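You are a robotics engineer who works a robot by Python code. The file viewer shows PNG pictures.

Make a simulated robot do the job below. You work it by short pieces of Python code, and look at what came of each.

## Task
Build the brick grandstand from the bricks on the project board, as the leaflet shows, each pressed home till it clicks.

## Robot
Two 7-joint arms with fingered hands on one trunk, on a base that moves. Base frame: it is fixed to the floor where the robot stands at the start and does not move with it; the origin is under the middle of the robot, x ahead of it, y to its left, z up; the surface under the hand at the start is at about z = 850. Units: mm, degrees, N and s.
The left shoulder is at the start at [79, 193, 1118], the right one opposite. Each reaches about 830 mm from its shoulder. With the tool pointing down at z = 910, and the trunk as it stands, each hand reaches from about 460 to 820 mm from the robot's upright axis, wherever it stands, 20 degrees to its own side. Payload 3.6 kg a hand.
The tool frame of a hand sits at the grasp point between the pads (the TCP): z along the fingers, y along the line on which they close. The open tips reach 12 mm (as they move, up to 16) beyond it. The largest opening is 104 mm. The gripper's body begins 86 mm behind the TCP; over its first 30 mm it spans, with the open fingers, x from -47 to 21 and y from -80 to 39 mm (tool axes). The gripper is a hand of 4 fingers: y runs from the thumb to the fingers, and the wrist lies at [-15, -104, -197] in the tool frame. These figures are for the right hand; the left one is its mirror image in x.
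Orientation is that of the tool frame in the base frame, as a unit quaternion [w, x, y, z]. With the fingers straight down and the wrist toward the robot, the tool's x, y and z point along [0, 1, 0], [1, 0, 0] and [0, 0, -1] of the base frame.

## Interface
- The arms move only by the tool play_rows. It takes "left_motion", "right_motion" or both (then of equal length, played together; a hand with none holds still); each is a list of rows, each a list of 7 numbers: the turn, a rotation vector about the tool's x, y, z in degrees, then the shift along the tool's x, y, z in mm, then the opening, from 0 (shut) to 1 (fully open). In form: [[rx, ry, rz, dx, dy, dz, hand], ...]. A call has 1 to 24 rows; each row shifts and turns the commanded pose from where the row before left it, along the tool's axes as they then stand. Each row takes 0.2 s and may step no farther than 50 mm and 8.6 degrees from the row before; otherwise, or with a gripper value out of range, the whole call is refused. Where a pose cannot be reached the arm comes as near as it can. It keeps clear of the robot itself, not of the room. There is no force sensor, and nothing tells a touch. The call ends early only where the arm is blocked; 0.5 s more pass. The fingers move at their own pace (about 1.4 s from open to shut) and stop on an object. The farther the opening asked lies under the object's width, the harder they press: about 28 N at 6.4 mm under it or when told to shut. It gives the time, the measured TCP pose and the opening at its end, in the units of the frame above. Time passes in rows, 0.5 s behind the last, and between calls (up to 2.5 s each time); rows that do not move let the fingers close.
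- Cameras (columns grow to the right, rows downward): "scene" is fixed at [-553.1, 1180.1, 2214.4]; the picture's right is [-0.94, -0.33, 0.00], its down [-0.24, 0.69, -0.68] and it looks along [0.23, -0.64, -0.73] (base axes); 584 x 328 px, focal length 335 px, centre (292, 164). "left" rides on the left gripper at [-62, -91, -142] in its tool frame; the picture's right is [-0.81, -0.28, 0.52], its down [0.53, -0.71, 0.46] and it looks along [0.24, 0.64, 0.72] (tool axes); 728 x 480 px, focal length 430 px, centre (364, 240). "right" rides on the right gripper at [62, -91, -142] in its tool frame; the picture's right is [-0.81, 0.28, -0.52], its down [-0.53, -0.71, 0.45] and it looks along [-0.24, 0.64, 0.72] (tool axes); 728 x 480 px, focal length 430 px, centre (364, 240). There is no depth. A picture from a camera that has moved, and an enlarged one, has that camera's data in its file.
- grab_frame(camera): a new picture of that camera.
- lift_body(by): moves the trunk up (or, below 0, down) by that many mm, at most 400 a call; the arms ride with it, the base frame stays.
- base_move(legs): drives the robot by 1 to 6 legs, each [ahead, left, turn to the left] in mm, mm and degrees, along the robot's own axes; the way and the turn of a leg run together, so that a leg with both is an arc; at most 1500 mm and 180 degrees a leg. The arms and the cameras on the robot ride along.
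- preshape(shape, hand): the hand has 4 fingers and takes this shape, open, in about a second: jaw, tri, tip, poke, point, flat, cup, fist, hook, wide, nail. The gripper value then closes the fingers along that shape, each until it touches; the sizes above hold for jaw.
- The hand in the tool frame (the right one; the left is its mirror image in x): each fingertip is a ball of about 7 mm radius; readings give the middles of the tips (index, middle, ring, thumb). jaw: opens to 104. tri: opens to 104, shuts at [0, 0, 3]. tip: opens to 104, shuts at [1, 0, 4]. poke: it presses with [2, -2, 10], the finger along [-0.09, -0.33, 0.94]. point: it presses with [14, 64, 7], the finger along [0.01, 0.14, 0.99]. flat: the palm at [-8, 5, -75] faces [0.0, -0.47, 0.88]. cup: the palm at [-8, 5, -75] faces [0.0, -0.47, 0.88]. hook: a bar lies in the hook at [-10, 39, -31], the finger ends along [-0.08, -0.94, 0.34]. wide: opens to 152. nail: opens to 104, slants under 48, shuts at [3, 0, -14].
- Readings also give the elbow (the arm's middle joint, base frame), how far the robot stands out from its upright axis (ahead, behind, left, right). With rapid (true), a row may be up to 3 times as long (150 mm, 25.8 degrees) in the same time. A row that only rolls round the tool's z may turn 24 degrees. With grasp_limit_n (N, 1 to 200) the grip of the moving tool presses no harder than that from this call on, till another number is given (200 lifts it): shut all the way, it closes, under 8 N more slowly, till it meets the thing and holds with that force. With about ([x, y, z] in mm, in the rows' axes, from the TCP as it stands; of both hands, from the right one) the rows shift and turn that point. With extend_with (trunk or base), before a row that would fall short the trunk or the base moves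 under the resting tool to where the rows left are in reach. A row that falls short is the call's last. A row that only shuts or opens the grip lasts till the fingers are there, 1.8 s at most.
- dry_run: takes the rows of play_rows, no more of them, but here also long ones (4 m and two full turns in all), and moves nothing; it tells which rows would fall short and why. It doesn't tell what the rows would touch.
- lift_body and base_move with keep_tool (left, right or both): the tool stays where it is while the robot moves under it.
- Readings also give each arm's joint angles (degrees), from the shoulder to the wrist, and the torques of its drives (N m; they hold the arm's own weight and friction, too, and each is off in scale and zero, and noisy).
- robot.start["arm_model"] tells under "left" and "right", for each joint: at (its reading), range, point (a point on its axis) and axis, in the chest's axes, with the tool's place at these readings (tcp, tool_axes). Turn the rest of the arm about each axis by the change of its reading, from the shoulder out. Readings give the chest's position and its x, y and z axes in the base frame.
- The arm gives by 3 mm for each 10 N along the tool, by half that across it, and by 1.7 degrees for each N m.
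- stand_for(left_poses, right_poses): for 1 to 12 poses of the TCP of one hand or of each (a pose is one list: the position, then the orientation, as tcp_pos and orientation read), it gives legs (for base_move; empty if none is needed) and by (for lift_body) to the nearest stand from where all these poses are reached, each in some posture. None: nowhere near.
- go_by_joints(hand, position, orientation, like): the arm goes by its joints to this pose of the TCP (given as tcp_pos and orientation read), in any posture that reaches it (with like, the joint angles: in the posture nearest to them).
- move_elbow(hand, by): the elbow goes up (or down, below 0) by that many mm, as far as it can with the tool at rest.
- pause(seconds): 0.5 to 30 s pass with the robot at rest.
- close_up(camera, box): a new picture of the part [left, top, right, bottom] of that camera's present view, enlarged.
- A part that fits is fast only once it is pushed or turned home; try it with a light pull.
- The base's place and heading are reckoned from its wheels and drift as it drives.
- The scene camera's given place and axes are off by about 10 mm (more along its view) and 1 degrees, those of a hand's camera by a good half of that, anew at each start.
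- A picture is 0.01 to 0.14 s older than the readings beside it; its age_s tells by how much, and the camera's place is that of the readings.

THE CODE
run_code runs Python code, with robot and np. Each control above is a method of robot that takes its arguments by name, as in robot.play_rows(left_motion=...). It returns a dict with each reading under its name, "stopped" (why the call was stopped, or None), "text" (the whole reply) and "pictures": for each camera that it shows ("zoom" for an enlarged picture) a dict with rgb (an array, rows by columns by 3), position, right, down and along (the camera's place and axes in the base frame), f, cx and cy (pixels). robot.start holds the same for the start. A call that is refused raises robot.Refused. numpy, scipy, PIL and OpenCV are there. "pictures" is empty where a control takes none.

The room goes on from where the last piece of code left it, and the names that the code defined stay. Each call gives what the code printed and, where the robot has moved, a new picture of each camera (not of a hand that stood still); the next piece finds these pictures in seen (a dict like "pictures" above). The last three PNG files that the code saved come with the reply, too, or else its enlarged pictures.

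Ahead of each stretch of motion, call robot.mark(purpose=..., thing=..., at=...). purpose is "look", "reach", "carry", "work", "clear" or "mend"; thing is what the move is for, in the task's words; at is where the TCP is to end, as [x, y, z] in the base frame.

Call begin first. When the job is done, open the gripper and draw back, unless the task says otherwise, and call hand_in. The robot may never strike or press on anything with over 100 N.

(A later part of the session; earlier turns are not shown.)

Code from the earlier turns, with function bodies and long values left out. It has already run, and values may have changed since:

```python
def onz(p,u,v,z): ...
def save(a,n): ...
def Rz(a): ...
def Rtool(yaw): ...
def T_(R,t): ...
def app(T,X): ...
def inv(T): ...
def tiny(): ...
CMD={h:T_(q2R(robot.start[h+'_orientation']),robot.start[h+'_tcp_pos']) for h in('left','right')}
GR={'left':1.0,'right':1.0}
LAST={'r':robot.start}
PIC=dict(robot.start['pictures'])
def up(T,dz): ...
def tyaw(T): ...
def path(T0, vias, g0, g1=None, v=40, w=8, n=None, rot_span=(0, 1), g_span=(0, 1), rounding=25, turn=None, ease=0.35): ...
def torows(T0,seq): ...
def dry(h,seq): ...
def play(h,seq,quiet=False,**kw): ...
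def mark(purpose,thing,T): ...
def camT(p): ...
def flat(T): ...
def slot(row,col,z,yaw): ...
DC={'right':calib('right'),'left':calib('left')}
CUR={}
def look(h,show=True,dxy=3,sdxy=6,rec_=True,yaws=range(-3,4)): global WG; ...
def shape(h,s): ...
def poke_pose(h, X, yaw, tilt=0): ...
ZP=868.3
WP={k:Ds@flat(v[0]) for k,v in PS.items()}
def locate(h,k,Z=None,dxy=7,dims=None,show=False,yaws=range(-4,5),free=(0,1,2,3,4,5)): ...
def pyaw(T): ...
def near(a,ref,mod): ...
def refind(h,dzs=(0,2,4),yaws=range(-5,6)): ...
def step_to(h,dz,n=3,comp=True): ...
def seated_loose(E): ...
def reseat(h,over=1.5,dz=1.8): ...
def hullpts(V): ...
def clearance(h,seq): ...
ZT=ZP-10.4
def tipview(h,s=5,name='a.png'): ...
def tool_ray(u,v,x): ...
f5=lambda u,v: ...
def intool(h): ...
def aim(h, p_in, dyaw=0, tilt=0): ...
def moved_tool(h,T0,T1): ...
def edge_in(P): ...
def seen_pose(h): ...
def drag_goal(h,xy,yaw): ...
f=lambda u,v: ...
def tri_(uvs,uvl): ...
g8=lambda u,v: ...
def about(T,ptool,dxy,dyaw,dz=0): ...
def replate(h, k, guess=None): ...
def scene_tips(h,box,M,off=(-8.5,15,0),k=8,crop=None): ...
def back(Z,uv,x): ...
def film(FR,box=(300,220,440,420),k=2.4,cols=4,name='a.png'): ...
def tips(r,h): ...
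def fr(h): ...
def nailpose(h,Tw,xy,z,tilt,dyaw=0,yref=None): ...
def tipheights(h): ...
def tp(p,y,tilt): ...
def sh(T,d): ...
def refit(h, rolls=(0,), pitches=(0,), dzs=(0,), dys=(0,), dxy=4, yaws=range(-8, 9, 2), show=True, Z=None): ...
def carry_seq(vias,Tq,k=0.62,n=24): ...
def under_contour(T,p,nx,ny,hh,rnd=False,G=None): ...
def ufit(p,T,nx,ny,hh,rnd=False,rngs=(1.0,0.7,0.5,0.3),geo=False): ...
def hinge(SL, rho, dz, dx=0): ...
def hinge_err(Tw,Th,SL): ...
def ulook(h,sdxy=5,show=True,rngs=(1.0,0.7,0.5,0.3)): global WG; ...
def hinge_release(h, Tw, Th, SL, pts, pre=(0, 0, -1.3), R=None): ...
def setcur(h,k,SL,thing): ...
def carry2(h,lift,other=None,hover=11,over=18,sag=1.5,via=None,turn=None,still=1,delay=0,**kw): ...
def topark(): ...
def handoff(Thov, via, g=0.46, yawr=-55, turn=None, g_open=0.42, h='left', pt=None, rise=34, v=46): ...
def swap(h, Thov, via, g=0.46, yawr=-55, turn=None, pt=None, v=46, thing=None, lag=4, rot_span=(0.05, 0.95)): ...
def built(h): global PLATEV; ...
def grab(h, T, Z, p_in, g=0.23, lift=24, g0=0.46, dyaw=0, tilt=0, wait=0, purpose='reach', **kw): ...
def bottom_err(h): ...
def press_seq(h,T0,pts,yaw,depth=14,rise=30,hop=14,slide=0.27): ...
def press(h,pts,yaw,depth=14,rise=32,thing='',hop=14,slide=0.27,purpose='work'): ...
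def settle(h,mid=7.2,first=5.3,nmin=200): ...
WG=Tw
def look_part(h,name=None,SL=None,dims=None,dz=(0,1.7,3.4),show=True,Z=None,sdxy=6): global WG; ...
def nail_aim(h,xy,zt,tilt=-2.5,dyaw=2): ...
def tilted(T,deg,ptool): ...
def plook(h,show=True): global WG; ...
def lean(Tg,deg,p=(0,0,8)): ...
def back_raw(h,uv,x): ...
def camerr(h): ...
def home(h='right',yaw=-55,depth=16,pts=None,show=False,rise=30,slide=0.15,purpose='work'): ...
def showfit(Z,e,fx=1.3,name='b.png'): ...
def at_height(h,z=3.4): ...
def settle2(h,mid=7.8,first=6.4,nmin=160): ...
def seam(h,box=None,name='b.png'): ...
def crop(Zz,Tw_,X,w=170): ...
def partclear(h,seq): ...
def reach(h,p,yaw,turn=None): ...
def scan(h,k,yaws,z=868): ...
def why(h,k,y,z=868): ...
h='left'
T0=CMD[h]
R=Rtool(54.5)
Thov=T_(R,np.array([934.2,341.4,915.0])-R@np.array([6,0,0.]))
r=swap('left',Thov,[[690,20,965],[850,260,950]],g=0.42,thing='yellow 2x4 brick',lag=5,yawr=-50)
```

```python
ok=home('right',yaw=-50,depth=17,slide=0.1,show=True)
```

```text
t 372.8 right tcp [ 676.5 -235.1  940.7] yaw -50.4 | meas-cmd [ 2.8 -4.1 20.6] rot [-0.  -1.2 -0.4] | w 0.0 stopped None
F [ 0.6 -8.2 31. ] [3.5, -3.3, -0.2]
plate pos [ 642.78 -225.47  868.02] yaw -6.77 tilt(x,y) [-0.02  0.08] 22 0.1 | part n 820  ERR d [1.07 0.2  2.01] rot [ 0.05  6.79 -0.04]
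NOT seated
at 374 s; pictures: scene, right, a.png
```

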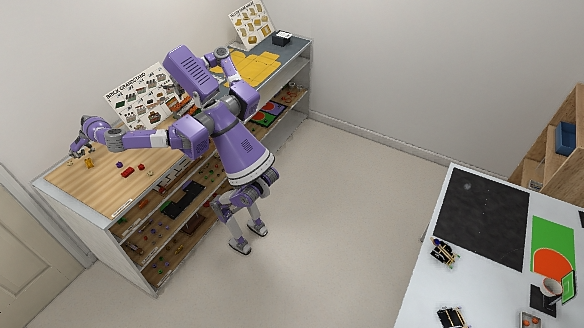

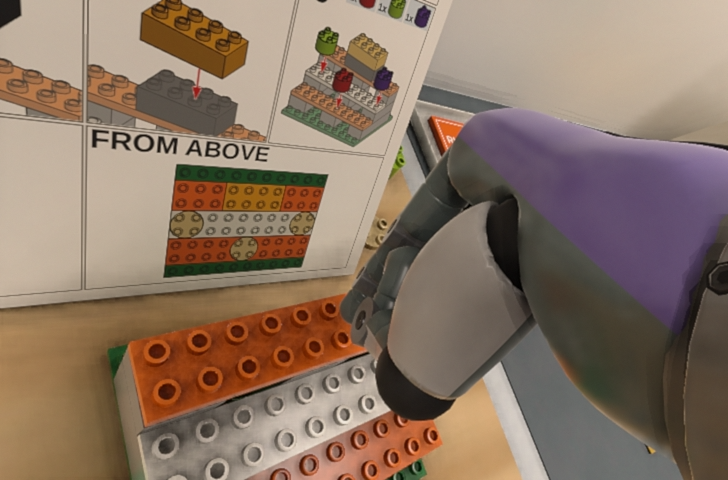

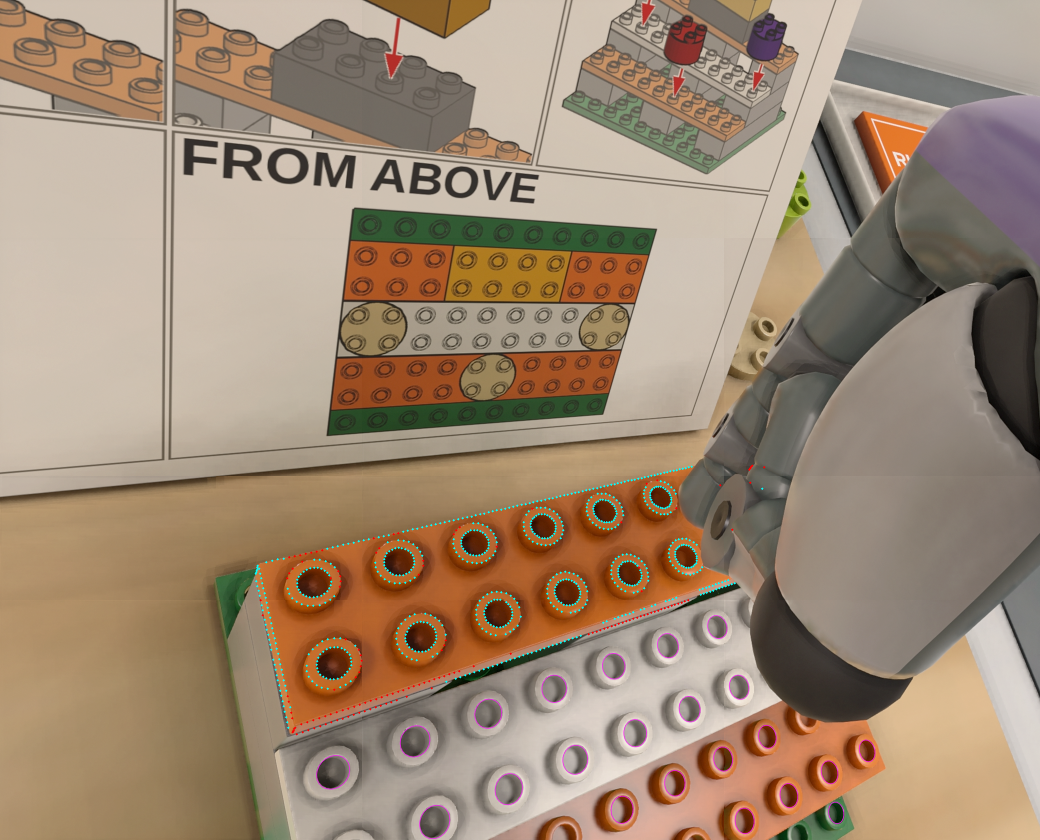

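```python
ok=home('right',yaw=-50,depth=17,slide=0.1,pts=[[23.5,0.5,64+3.3]],show=True)
```

```text
t 375.8 right tcp [ 664.9 -229.2  939. ] yaw -50.1 | meas-cmd [ 0.1 -2.4 14.4] rot [-0.  -0.9 -0.1] | w 0.0 stopped None
F [-1.3 -6.6 23.5] [2.7, -4.5, 0.5]
plate pos [ 648.36 -224.88  868.06] yaw -6.87 tilt(x,y) [-0.02  0.03] 28 0.12 | part n 953  ERR d [-0.19  0.15  0.84] rot [-0.1  -1.29 -0.03]
NOT seated
at 377 s; pictures: scene, right, a.png
```

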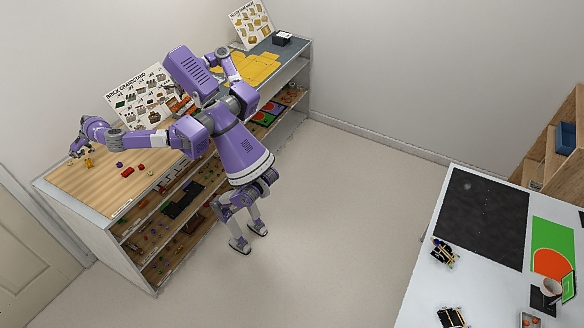

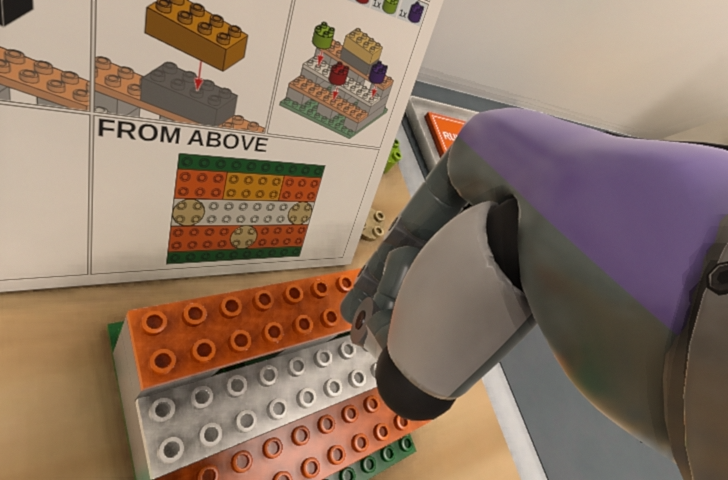

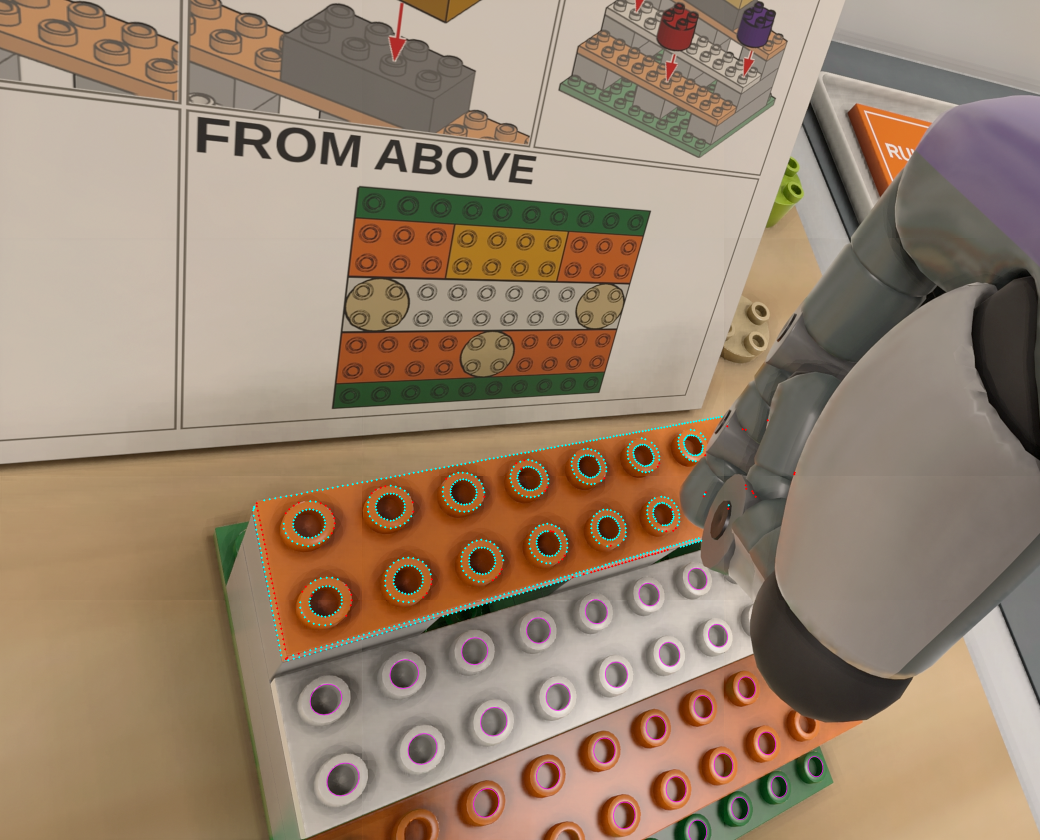

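```python
ok=home('right',yaw=-50,depth=18,slide=0.05,pts=[[30,0.5,64]],show=False); seam('right',box=[100,300])
```

```text
t 378.9 right tcp [ 677.9 -229.9  939.6] yaw -50.5 | meas-cmd [ 2.2 -3.6 19.5] rot [-0.1 -1.3 -0.5] | w 0.0 stopped None
F [ 0.2 -9.8 33. ] [3.2, -3.4, 0.9]
plate pos [ 649.25 -223.68  867.73] yaw -6.96 tilt(x,y) [-0.18  0.08] 24 0.09 | part n 909  ERR d [0.08 0.15 0.34] rot [-0.02  0.64 -0.06]
seated
[(562, 'd [0.  0.  0.1] rot [ 0.07 -0.28  0.  ]'), (561, 'd [0.  0.  0.1] rot [ 0.07 -0.28 -0.  ]'), (561, 'd [-0.   0.   0.1] rot [ 0.07 -0.29 -0.  ]')]
at 380 s; pictures: scene, right, _.png, b.png
```

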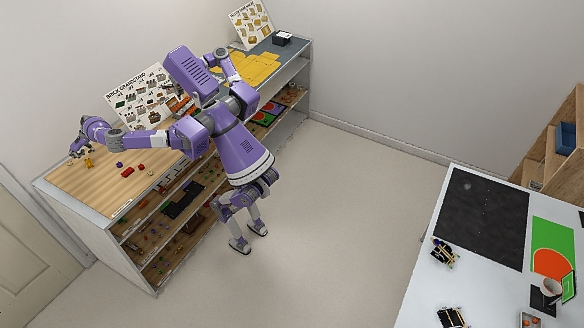

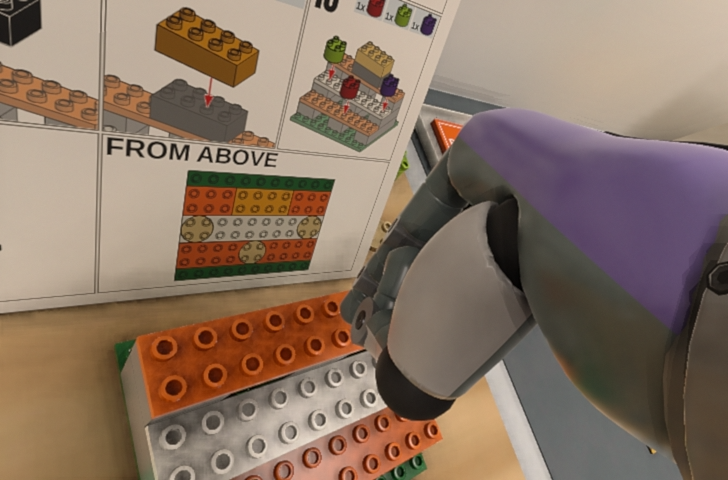

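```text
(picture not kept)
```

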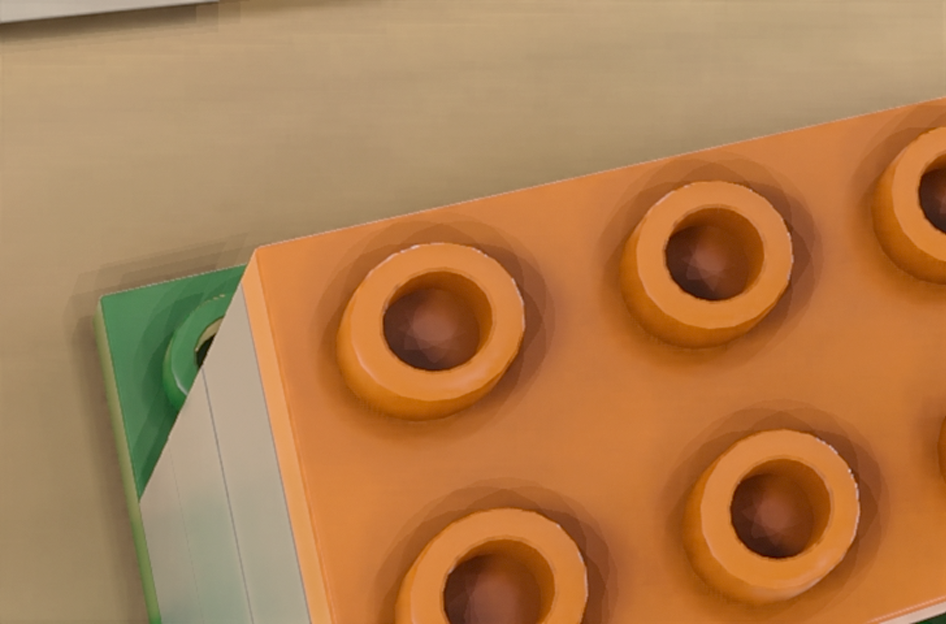

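```python
built('right'); h='right'
setcur(h,'K',slot(5.5,4.5,83.2,0),'black 2x4 brick')
R=Rtool(-164.5); Thov=T_(R,np.array([445.1,-302.8,915.0])-R@np.array([-7,0,0.]))
seq=path(CMD[h],[[590,-275,968],[480,-305,945],Thov],GR[h],v=40,w=8.4,rounding=50,rot_span=(0,1),turn=-164.5-tyaw(CMD[h]))
t=dry(h,seq)['text']; print(len(seq),t[:400])
Tg=up(Thov,-47); print(robot.dry_run(right_motion=torows(CMD[h],seq+[(Tg,1.0)]))['text'][:300]); tiny()
```

```text
14 every row is in reach
right fingertips at the last pose, as now bent (base frame): [[447.0, -312.0, 914.0], [449.0, -300.0, 964.0], [448.0, -284.0, 972.0], [452.0, -315.0, 958.0]]
every row is in reach
right fingertips at the last pose, as now bent (base frame): [[447.0, -312.0, 867.0], [449.0, -300.0, 917.0], [448.0, -284.0, 925.0], [452.0, -315.0, 911.0]]
at 380 s; pictures: scene, _.png
```

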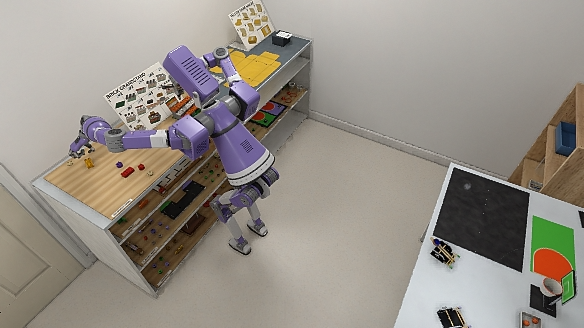

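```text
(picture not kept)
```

```python
print(clearance(h,seq))
mark('reach','black 2x4 brick',up(Thov,-47)); r=play(h,seq); shape(h,'jaw')
T,e,Z=locate(h,'K',show=True)
```

```text
leaflet 83 wall 258
t 383.2 right tcp [ 448.9 -311.6  915.8] yaw -164.7 | meas-cmd [ 1.9 -2.1  0.8] rot [-0.1  0.1 -0.2] | w 0.0 stopped None
jaw 95.3 [[5.0, 51.4, 5.3], [-10.8, 51.6, 4.0], [-26.6, 52.7, 1.4], [1.0, -56.7, 2.3]] None
K pos [ 445.16 -302.14  881.82] yaw 15.73 tilt(x,y) [0.26 0.14] studs 6 edges 405 moved [0.  0.6 0.7]
at 384 s; pictures: scene, right, b.png
```

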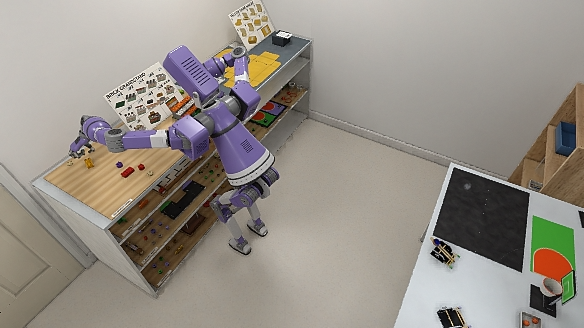

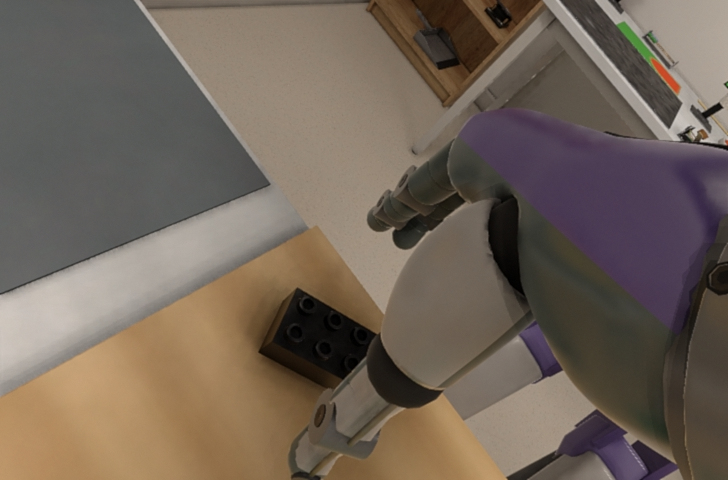

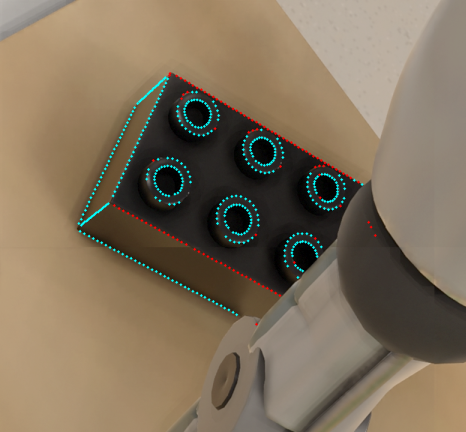

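```python
p=dict(PIC[h]); C_=camT(p)@DC[h]; p['position']=C_[:3,3]; p['right'],p['down'],p['along']=C_[:3,:3].T
Tl=flat(T); Tl=T_(Rz(near(pyaw(Tl),-164.5,180)),Tl[:3,3])
for uv in [(317,227),(380,310),(450,402),(508,478)]:
    X=onz(p,uv[0],uv[1],ZT) if onz.__code__.co_argcount==4 else onz(p,uv,ZT); print(X.round(1),app(inv(Tl),X).round(1))
Tg=T_(Rtool(pyaw(Tl)),Tl[:3,3]-Rtool(pyaw(Tl))@np.array([-7,0,-11.5]))
for t_ in [[6,30.7,4],[-11,30.7,3.4],[-26.7,30.6,0]]: print(app(inv(Tl)@Tg,t_).round(1))
```

```text
[ 384.4 -352.8  857.9] [ 72.2  32.3 -23.9]
[ 396.5 -290.   857.9] [ 43.5 -24.9 -23.9]
[ 409.4 -222.6  857.9] [ 12.9 -86.3 -23.9]
[ 419.6 -168.6  857.9] [ -11.6 -135.5  -23.9]
[ 30.7  13.  -15.5]
[ 30.7  -4.  -14.9]
[ 30.6 -19.7 -11.5]
at 384 s; pictures: none, as the robot has not moved
```

```python
Th=grab('right',T,Z,[-7,0,-11.5],g=0.235,wait=1,grasp_limit_n=10)
```

```text
t 386.8 right tcp [ 445.6 -308.4  870.9] yaw -164.5 | meas-cmd [0.8 0.4 3.1] rot [-0.1  0.1 -0.2] | w 29.3 stopped None
t 387.7 w 28.9 idx [5.9, 18.8, 4.1] th [0.3, -22.6, 1.6] ring z 0.6
held n 336 in tool [ -4.7  -1.8 -10.6] rot [ 0.6 -0.1  1.2] [[5.9, 18.8, 4.1], [-10.9, 20.7, 3.7], [-27.9, 19.8, 0.6], [0.3, -22.6, 1.6]]
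at 388 s; pictures: scene, right, a.png
```

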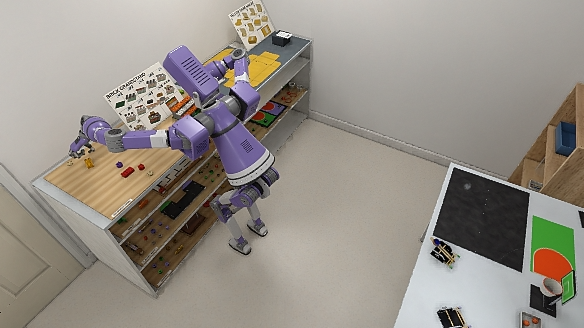

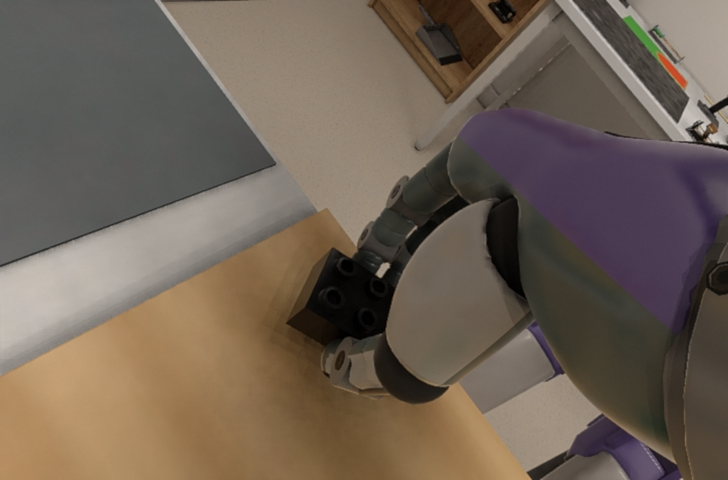

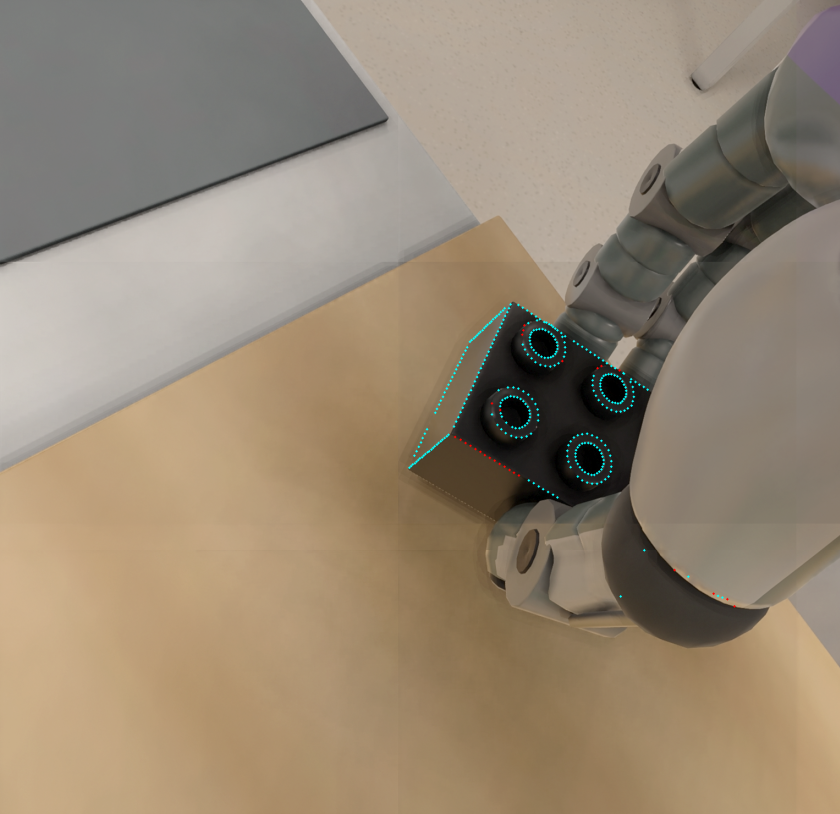

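```python
r=carry2('right',75,via=[[540,-275]],turn=157.7,w=8.4,v=36,rot_span=(0.0,0.93),rounding=40)
if r is not None:
    refind('right'); look('right',dxy=0); print(bottom_err('right').round(2),LAST['r']['right_fingertips'])
```

```text
23 rows, goal [ 683.4 -223.1  940.9] yaw -5.7 leaflet 48 wall 225
t 392.5 right tcp [ 684.7 -223.3  957. ] yaw -5.9 | meas-cmd [ 1.3 -0.2  3.6] rot [-0.1 -0.  -0.2] | w 28.9 stopped None
refind n 335 d [ 0.05 -0.06 -0.41] rot [ 0.15 -0.45 -0.11] in tool [ -4.7  -1.7 -10.2]
plate pos [ 647.7  -223.94  868.81] yaw -6.98 tilt(x,y) [-0.08  0.1 ] 34 0.18 | held n 332 slip d [-0.01  0.    0.01] rot [-0.02  0.02 -0.02]
   ERR d [ 2.4   0.43 14.72] rot [ 0.14 -0.43 -0.45] | torq [13.4, -2.13, 5.4, -2.69, -0.81, -0.34, -0.11]
[ 2.58  0.49 14.72] [[5.9, 18.8, 4.1], [-9.4, 18.9, 3.8], [-27.9, 19.8, 0.6], [0.3, -22.6, 1.6]]
at 393 s; pictures: scene, right, a.png
```

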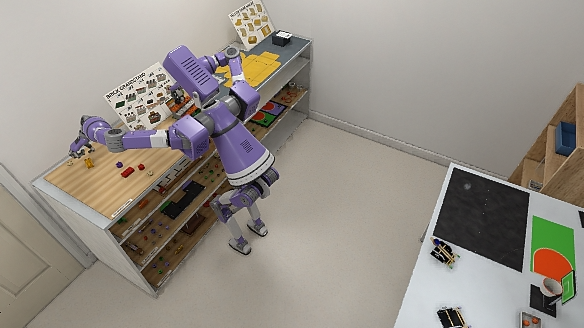

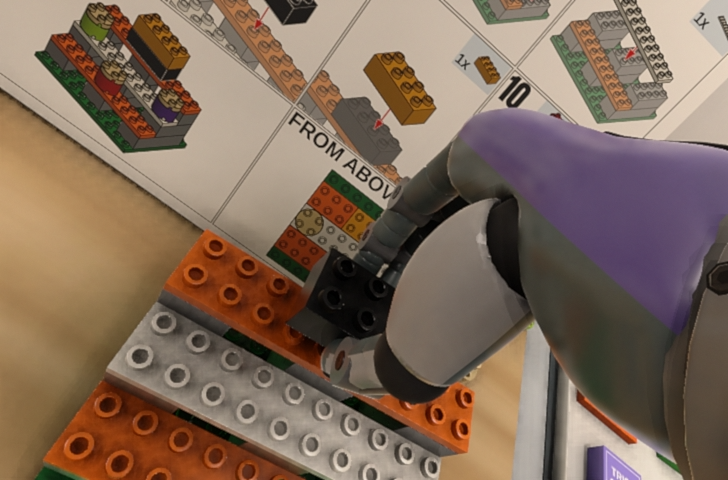

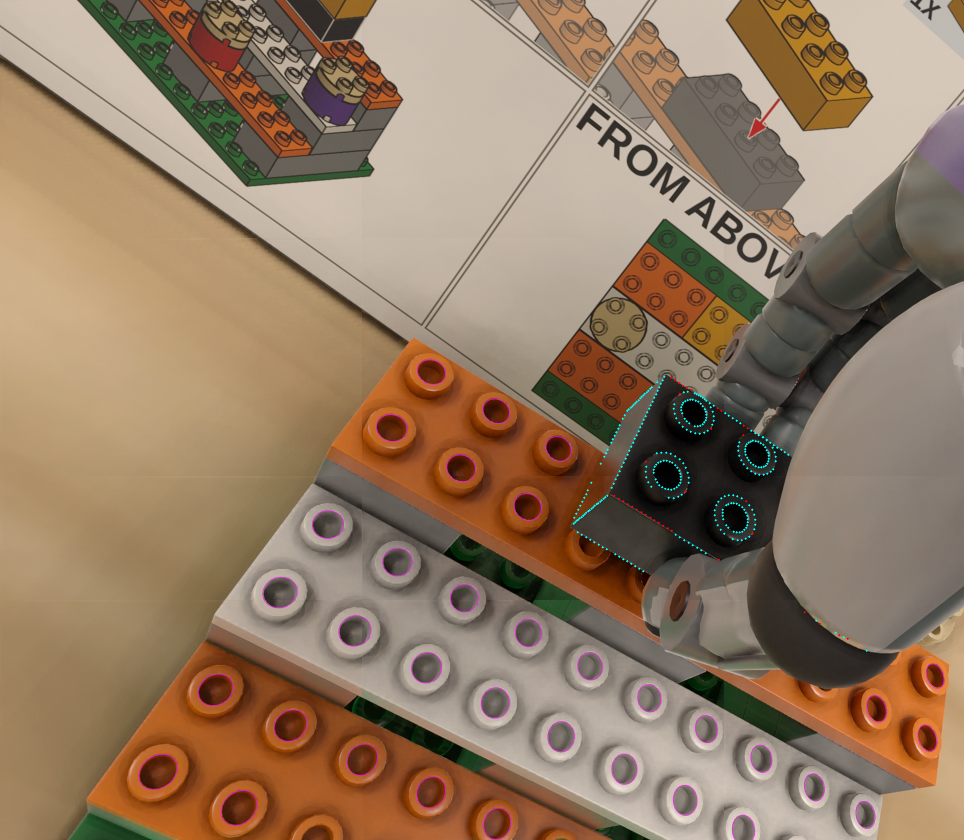

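```python
def zoom(h,box,g=0.6):
    im=robot.close_up(camera=h,box=box)['pictures']['zoom']['rgb']; return np.clip(255*(im/255.)**g,0,255).astype(np.uint8)
a=zoom('right',[135,275,256,355]); b=zoom('right',[370,395,491,475]); save(np.hstack([a,b]),'b.png')
```

```text
at 393 s; pictures: b.png
```

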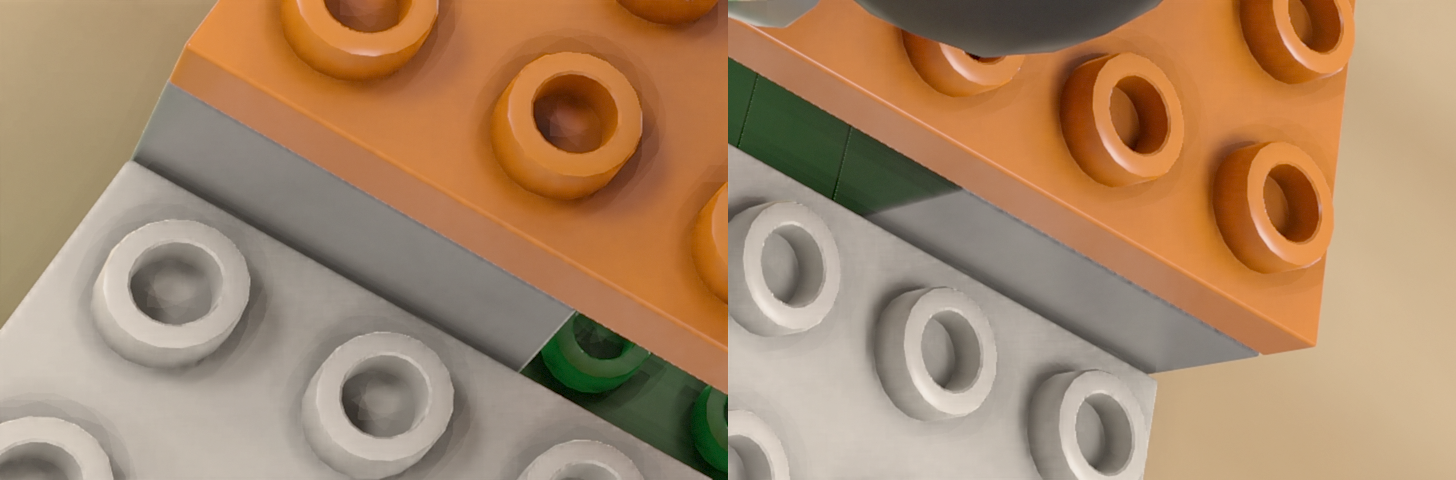

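```python
print(settle2('right',mid=6.5,first=5.2,nmin=200))
```

```text
arm err [ 1.1 -0.1  3.4] k 0
t 393.4 right tcp [ 681.5 -224.2  945.9] yaw -5.6 | meas-cmd [ 0.7 -1.   0.7] rot [-0.2  0.  -0.3] | w 28.9 stopped None
plate pos [ 646.76 -223.36  868.15] yaw -6.98 tilt(x,y) [-0.05  0.09] 35 0.18 | held n 345 slip d [ 0.01 -0.01 -0.  ] rot [-0.04 -0.04  0.  ]
   ERR d [ 0.03 -1.09  5.96] rot [-0.13 -0.01  0.02] | torq [13.71, -2.2, 5.57, -2.57, -0.8, -0.39, -0.12]
[ 0.04 -1.14  5.96]
t 394.7 right tcp [ 681.5 -223.3  944.8] yaw -5.6 | meas-cmd [ 0.6 -1.2  3.7] rot [ 0.1 -0.1 -0.3] | w 29.1 stopped None
plate pos [ 646.69 -224.68  867.42] yaw -6.95 tilt(x,y) [-0.08  0.06] 33 0.21 | held n 335 slip d [ 0.02 -0.08  0.4 ] rot [-0.46  0.06 -0.13]
   ERR d [-0.05  0.23  3.69] rot [-0.18  0.18 -0.08] | torq [11.82, -2.79, 4.34, -2.41, -0.44, -0.42, -0.21]
[-0.12  0.16  3.69]
at 3.4 n 344 d [0.14 0.14 3.4 ] rot [-0.08  0.24 -0.05] bottom [0.04 0.11 3.4 ]
at 4.0 n 331 d [-0.25  0.32  4.  ] rot [-0.26  0.25 -0.11] bottom [-0.35  0.22  4.  ]
True
at 395 s; pictures: scene, right, _.png, a.png
```

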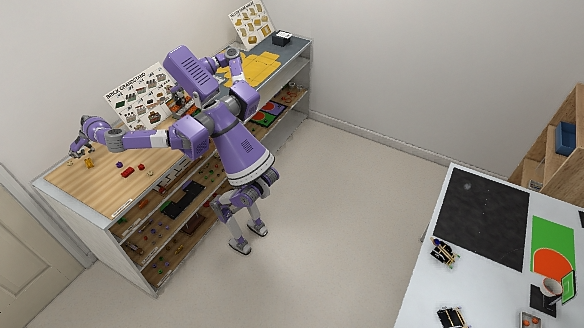

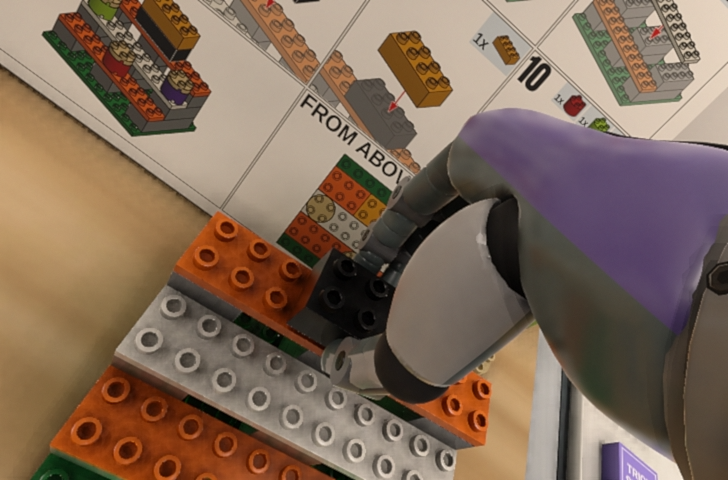

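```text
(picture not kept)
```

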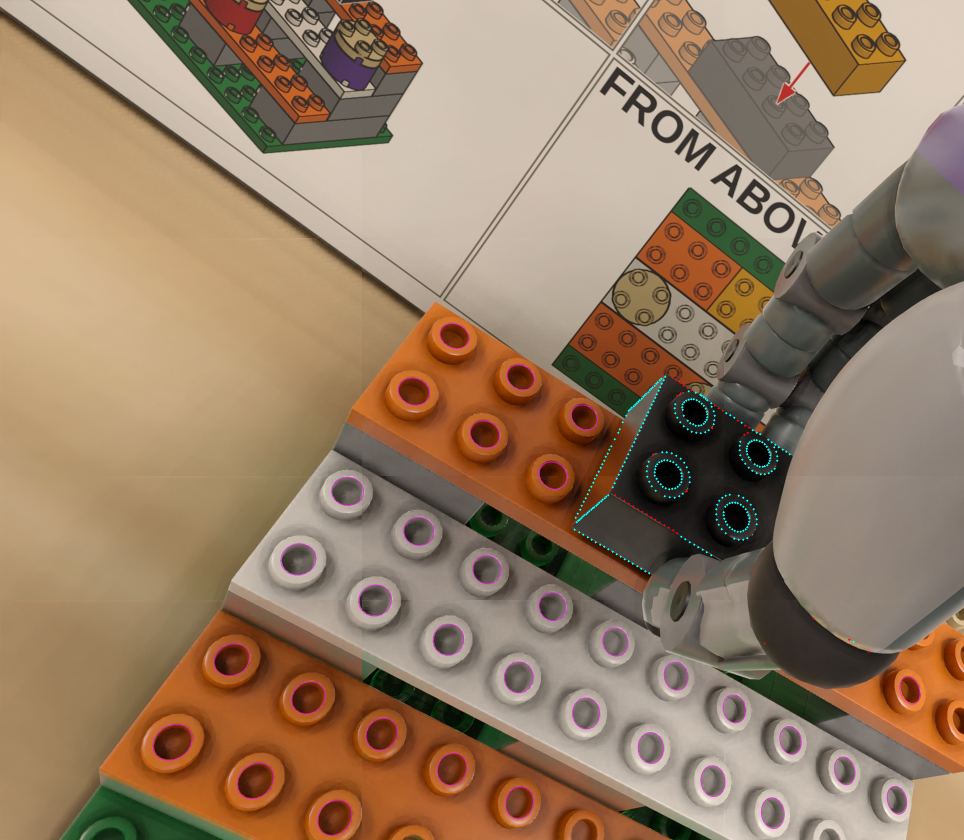

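```python
h='right'; c=CUR[h]; T0=CMD[h]; W=flat(WG); W[2,3]=ZP
Tpk=up(poke_pose(h,app(W,c['SL'][:3,3])+[0,0,2.85],-75),30); g=0.42
seq=[(T0,g)]+path(T0,[up(T0,26)],g,n=2); T1=seq[-1][0]
seq+=path(T1,[up(T1,12)[:3,3],Tpk],g,v=20,w=8.5)
print(len(seq),clearance(h,seq),Tpk[:3,3].round(1),T1[:3,3].round(1)); t=dry(h,seq)['text']; print(t[:30])
if t.startswith('every'):
    mark('clear','black 2x4 brick',Tpk); play(h,seq,grasp_limit_n=200); shape(h,'poke'); look_part(h,show=True)
```

```text
12 leaflet 44 wall 227 [ 675.5 -225.2  987.8] [ 680.9 -222.1  967.1]
every row is in reach
right fi
t 398.4 right tcp [ 675.7 -225.5  990.2] yaw -74.9 | meas-cmd [ 0.2 -0.3  2.4] rot [-0.   0.1  0.1] | w 42.7 stopped None
poke 0.0 [[2.7, 5.5, 5.1], [-8.8, -3.2, -42.4], [-24.9, -6.8, -52.7], [10.9, 0.3, -38.1]] None
plate pos [ 648.11 -224.54  868.94] yaw -6.97 tilt(x,y) [-0.06  0.14] 30 0.23 | part n 391  ERR d [-0.05  0.12  3.61] rot [-0.42 -0.39  0.02]
at 400 s; pictures: scene, right, a.png
```

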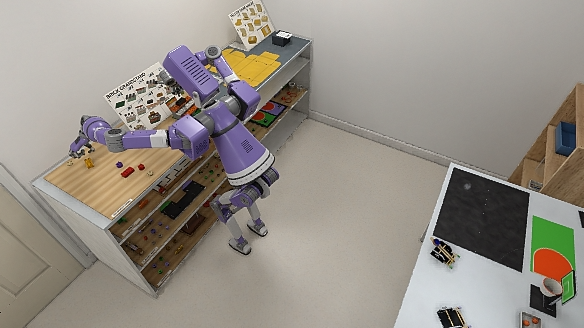

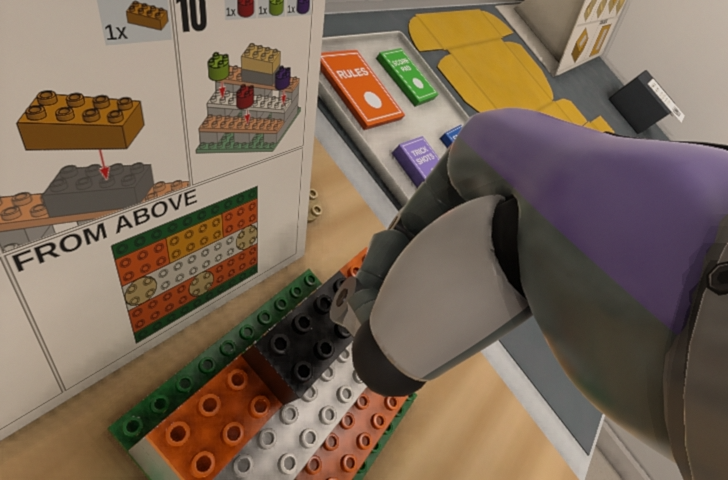

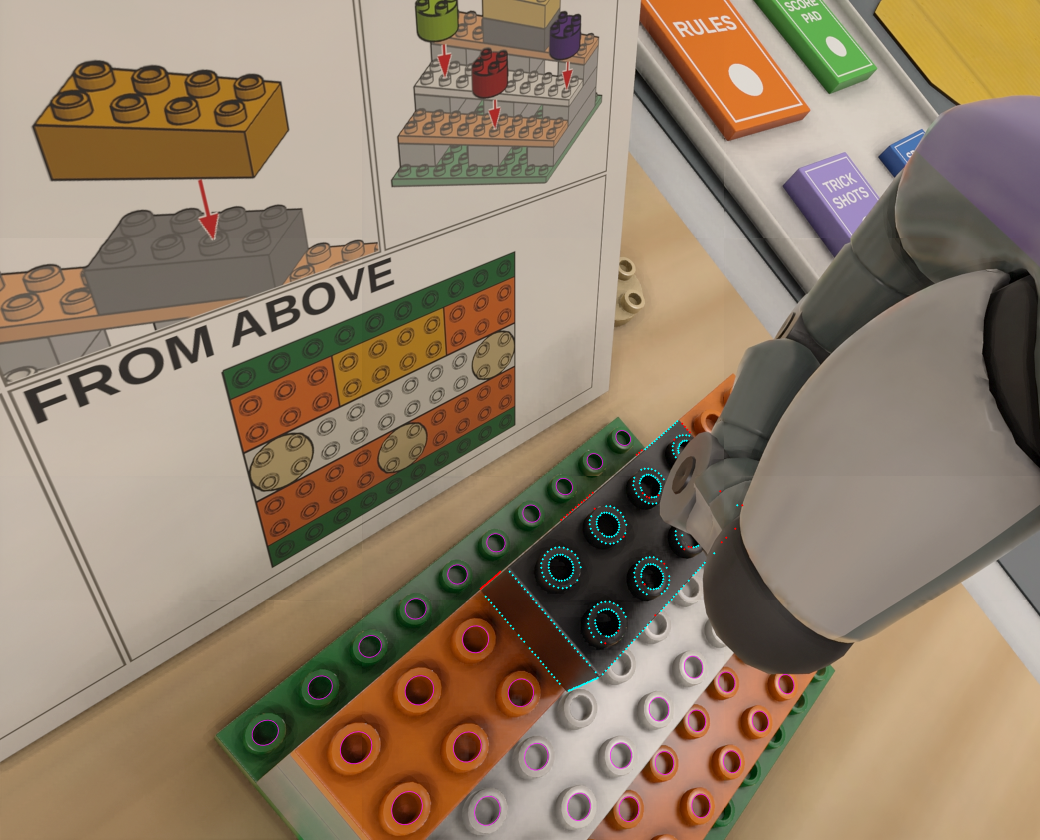

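```python
ok=home('right',yaw=-75,depth=18,slide=0.1,show=False); seam('right')
```

```text
t 402.1 right tcp [ 680.7 -229.7  960.5] yaw -75.2 | meas-cmd [ 2.5 -2.9 22.3] rot [-0.4 -1.3 -0.2] | w 0.0 stopped None
F [-2.4 -5.6 34.5] [3.3, -2.8, 2.0]
plate pos [ 647.79 -226.51  868.3 ] yaw -6.94 tilt(x,y) [0.11 0.12] 33 0.21 | part n 411  ERR d [ 1.85 -0.01  1.19] rot [-0.16  4.73 -0.05]
NOT seated
[(49, 'd [ 0.  -0.   0.6] rot [ 0.07  0.18 -0.  ]'), (49, 'd [-0.   0.   0.7] rot [0.23 0.15 0.  ]'), (38, 'd [-0.   -0.    1.47] rot [-0.02 -0.66 -0.  ]')]
at 403 s; pictures: scene, _.png, b.png
```

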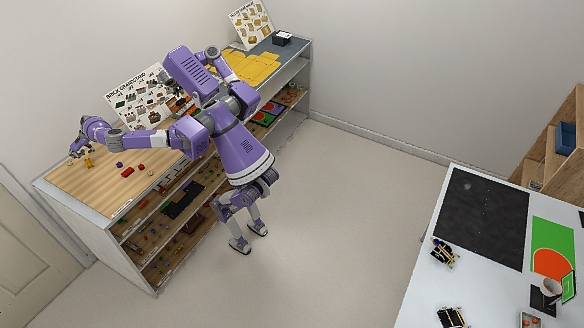

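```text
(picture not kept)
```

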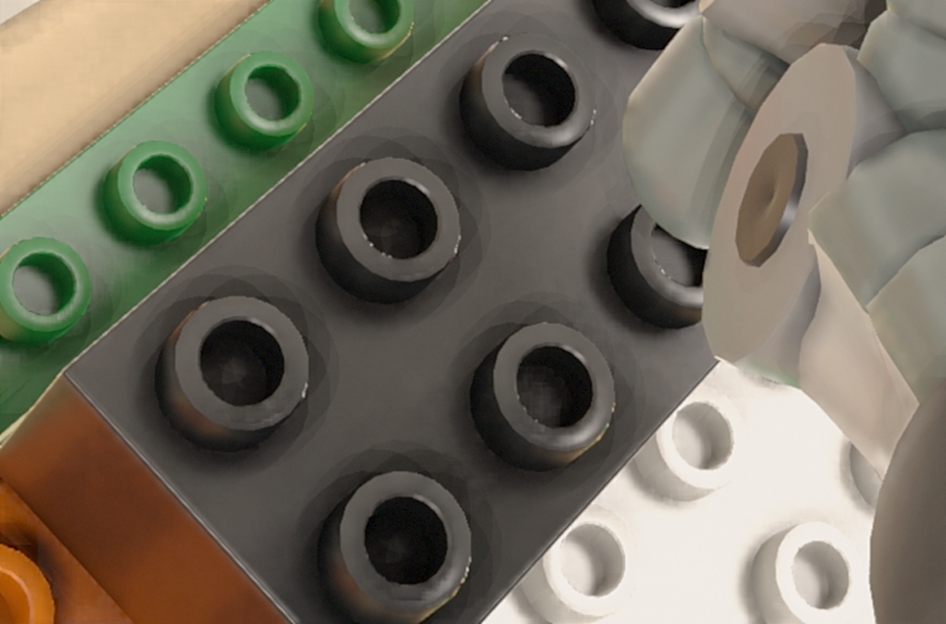

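```python
ok=home('right',yaw=-75,depth=18,slide=0.05,pts=[[27.3,0.5,83.2+1.5]],show=True)
```

```text
t 405.3 right tcp [ 672.8 -229.2  959.6] yaw -75.2 | meas-cmd [ 0.1 -3.5 19.8] rot [-0.1 -0.9 -0.2] | w 0.0 stopped None
F [-6.3 -7.1 34.7] [2.7, -3.4, 0.9]
plate pos [ 648.8  -223.86  868.71] yaw -6.98 tilt(x,y) [0.04 0.07] 32 0.22 | part n 432  ERR d [0.09 0.26 0.43] rot [ 0.22 -0.34 -0.11]
NOT seated
at 406 s; pictures: scene, right, a.png
```

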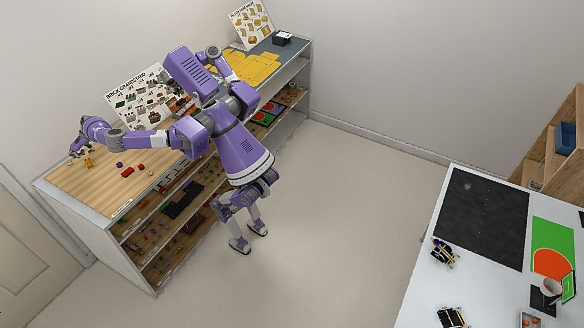

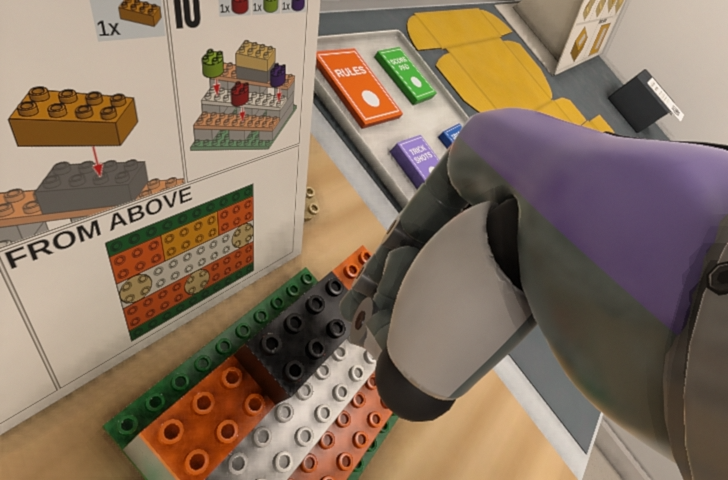

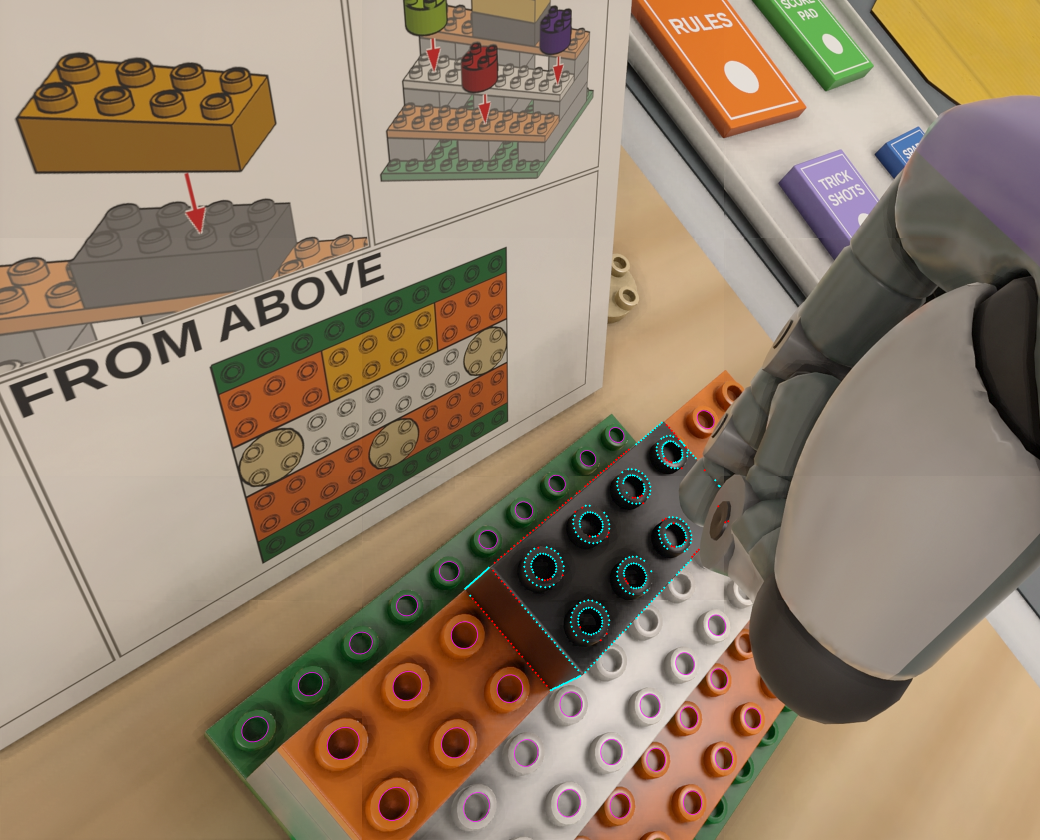

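```python
built('right'); h='left'
setcur(h,'Y',slot(5.5,4.5,102.4,0),'yellow 2x4 brick')
mark('reach','yellow 2x4 brick',up(CMD[h],-47)); shape(h,'jaw'); T,e,Z=locate(h,'Y',show=True); print(clearance(h,[(up(CMD[h],-47),1)]))
```

```text
jaw 97.6 [[-5.9, 58.6, 3.1], [10.3, 54.4, 5.4], [26.6, 50.9, 2.8], [-1.1, -57.2, 2.7]] None
Y pos [932.4  339.77 881.89] yaw 54.83 tilt(x,y) [ 0.53 -0.28] studs 6 edges 421 moved [-1.8 -1.6  0.8]
leaflet 134 wall 96
at 407 s; pictures: scene, left, b.png
```

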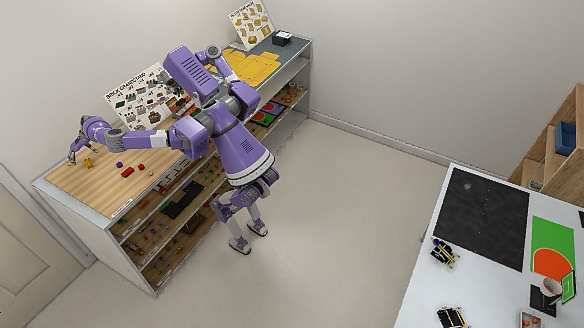

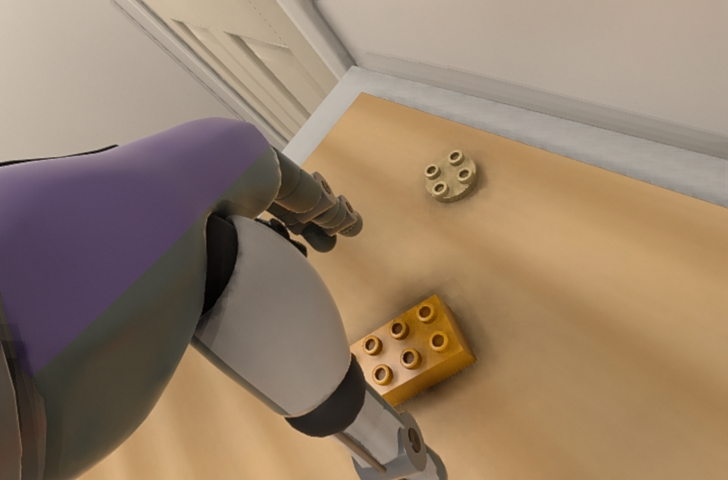

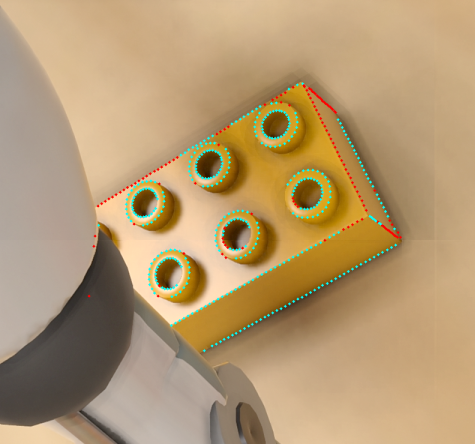

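```python
try:
    T3_,e3,Z3=locate(h,'T3')
except Exception as ex: print(ex)
Th=grab('left',T,Z,[6,0,-11.5],g=0.235,wait=1,grasp_limit_n=10)
```

```text
T3 pos [1039.16  370.95  869.38] yaw 48.69 tilt(x,y) [0.08 0.11] studs 4 edges 259 moved [-1.  -2.3  1.1]
t 410.3 left tcp [937.5 340.3 871.3] yaw 55.1 | meas-cmd [ 0.2 -0.7  3.7] rot [-0.  -0.1 -0.1] | w 29.0 stopped None
t 411.3 w 28.0 idx [-6.0, 21.1, 3.7] th [-0.2, -21.1, 1.9] ring z -0.3
held n 289 in tool [ 7.9 -0.2 -3.6] rot [ 2.  -8.9 -2. ] [[-6.0, 21.1, 3.7], [11.2, 21.3, 3.1], [26.6, 21.3, -0.3], [-0.2, -21.1, 1.9]]
at 411 s; pictures: scene, left, a.png
```

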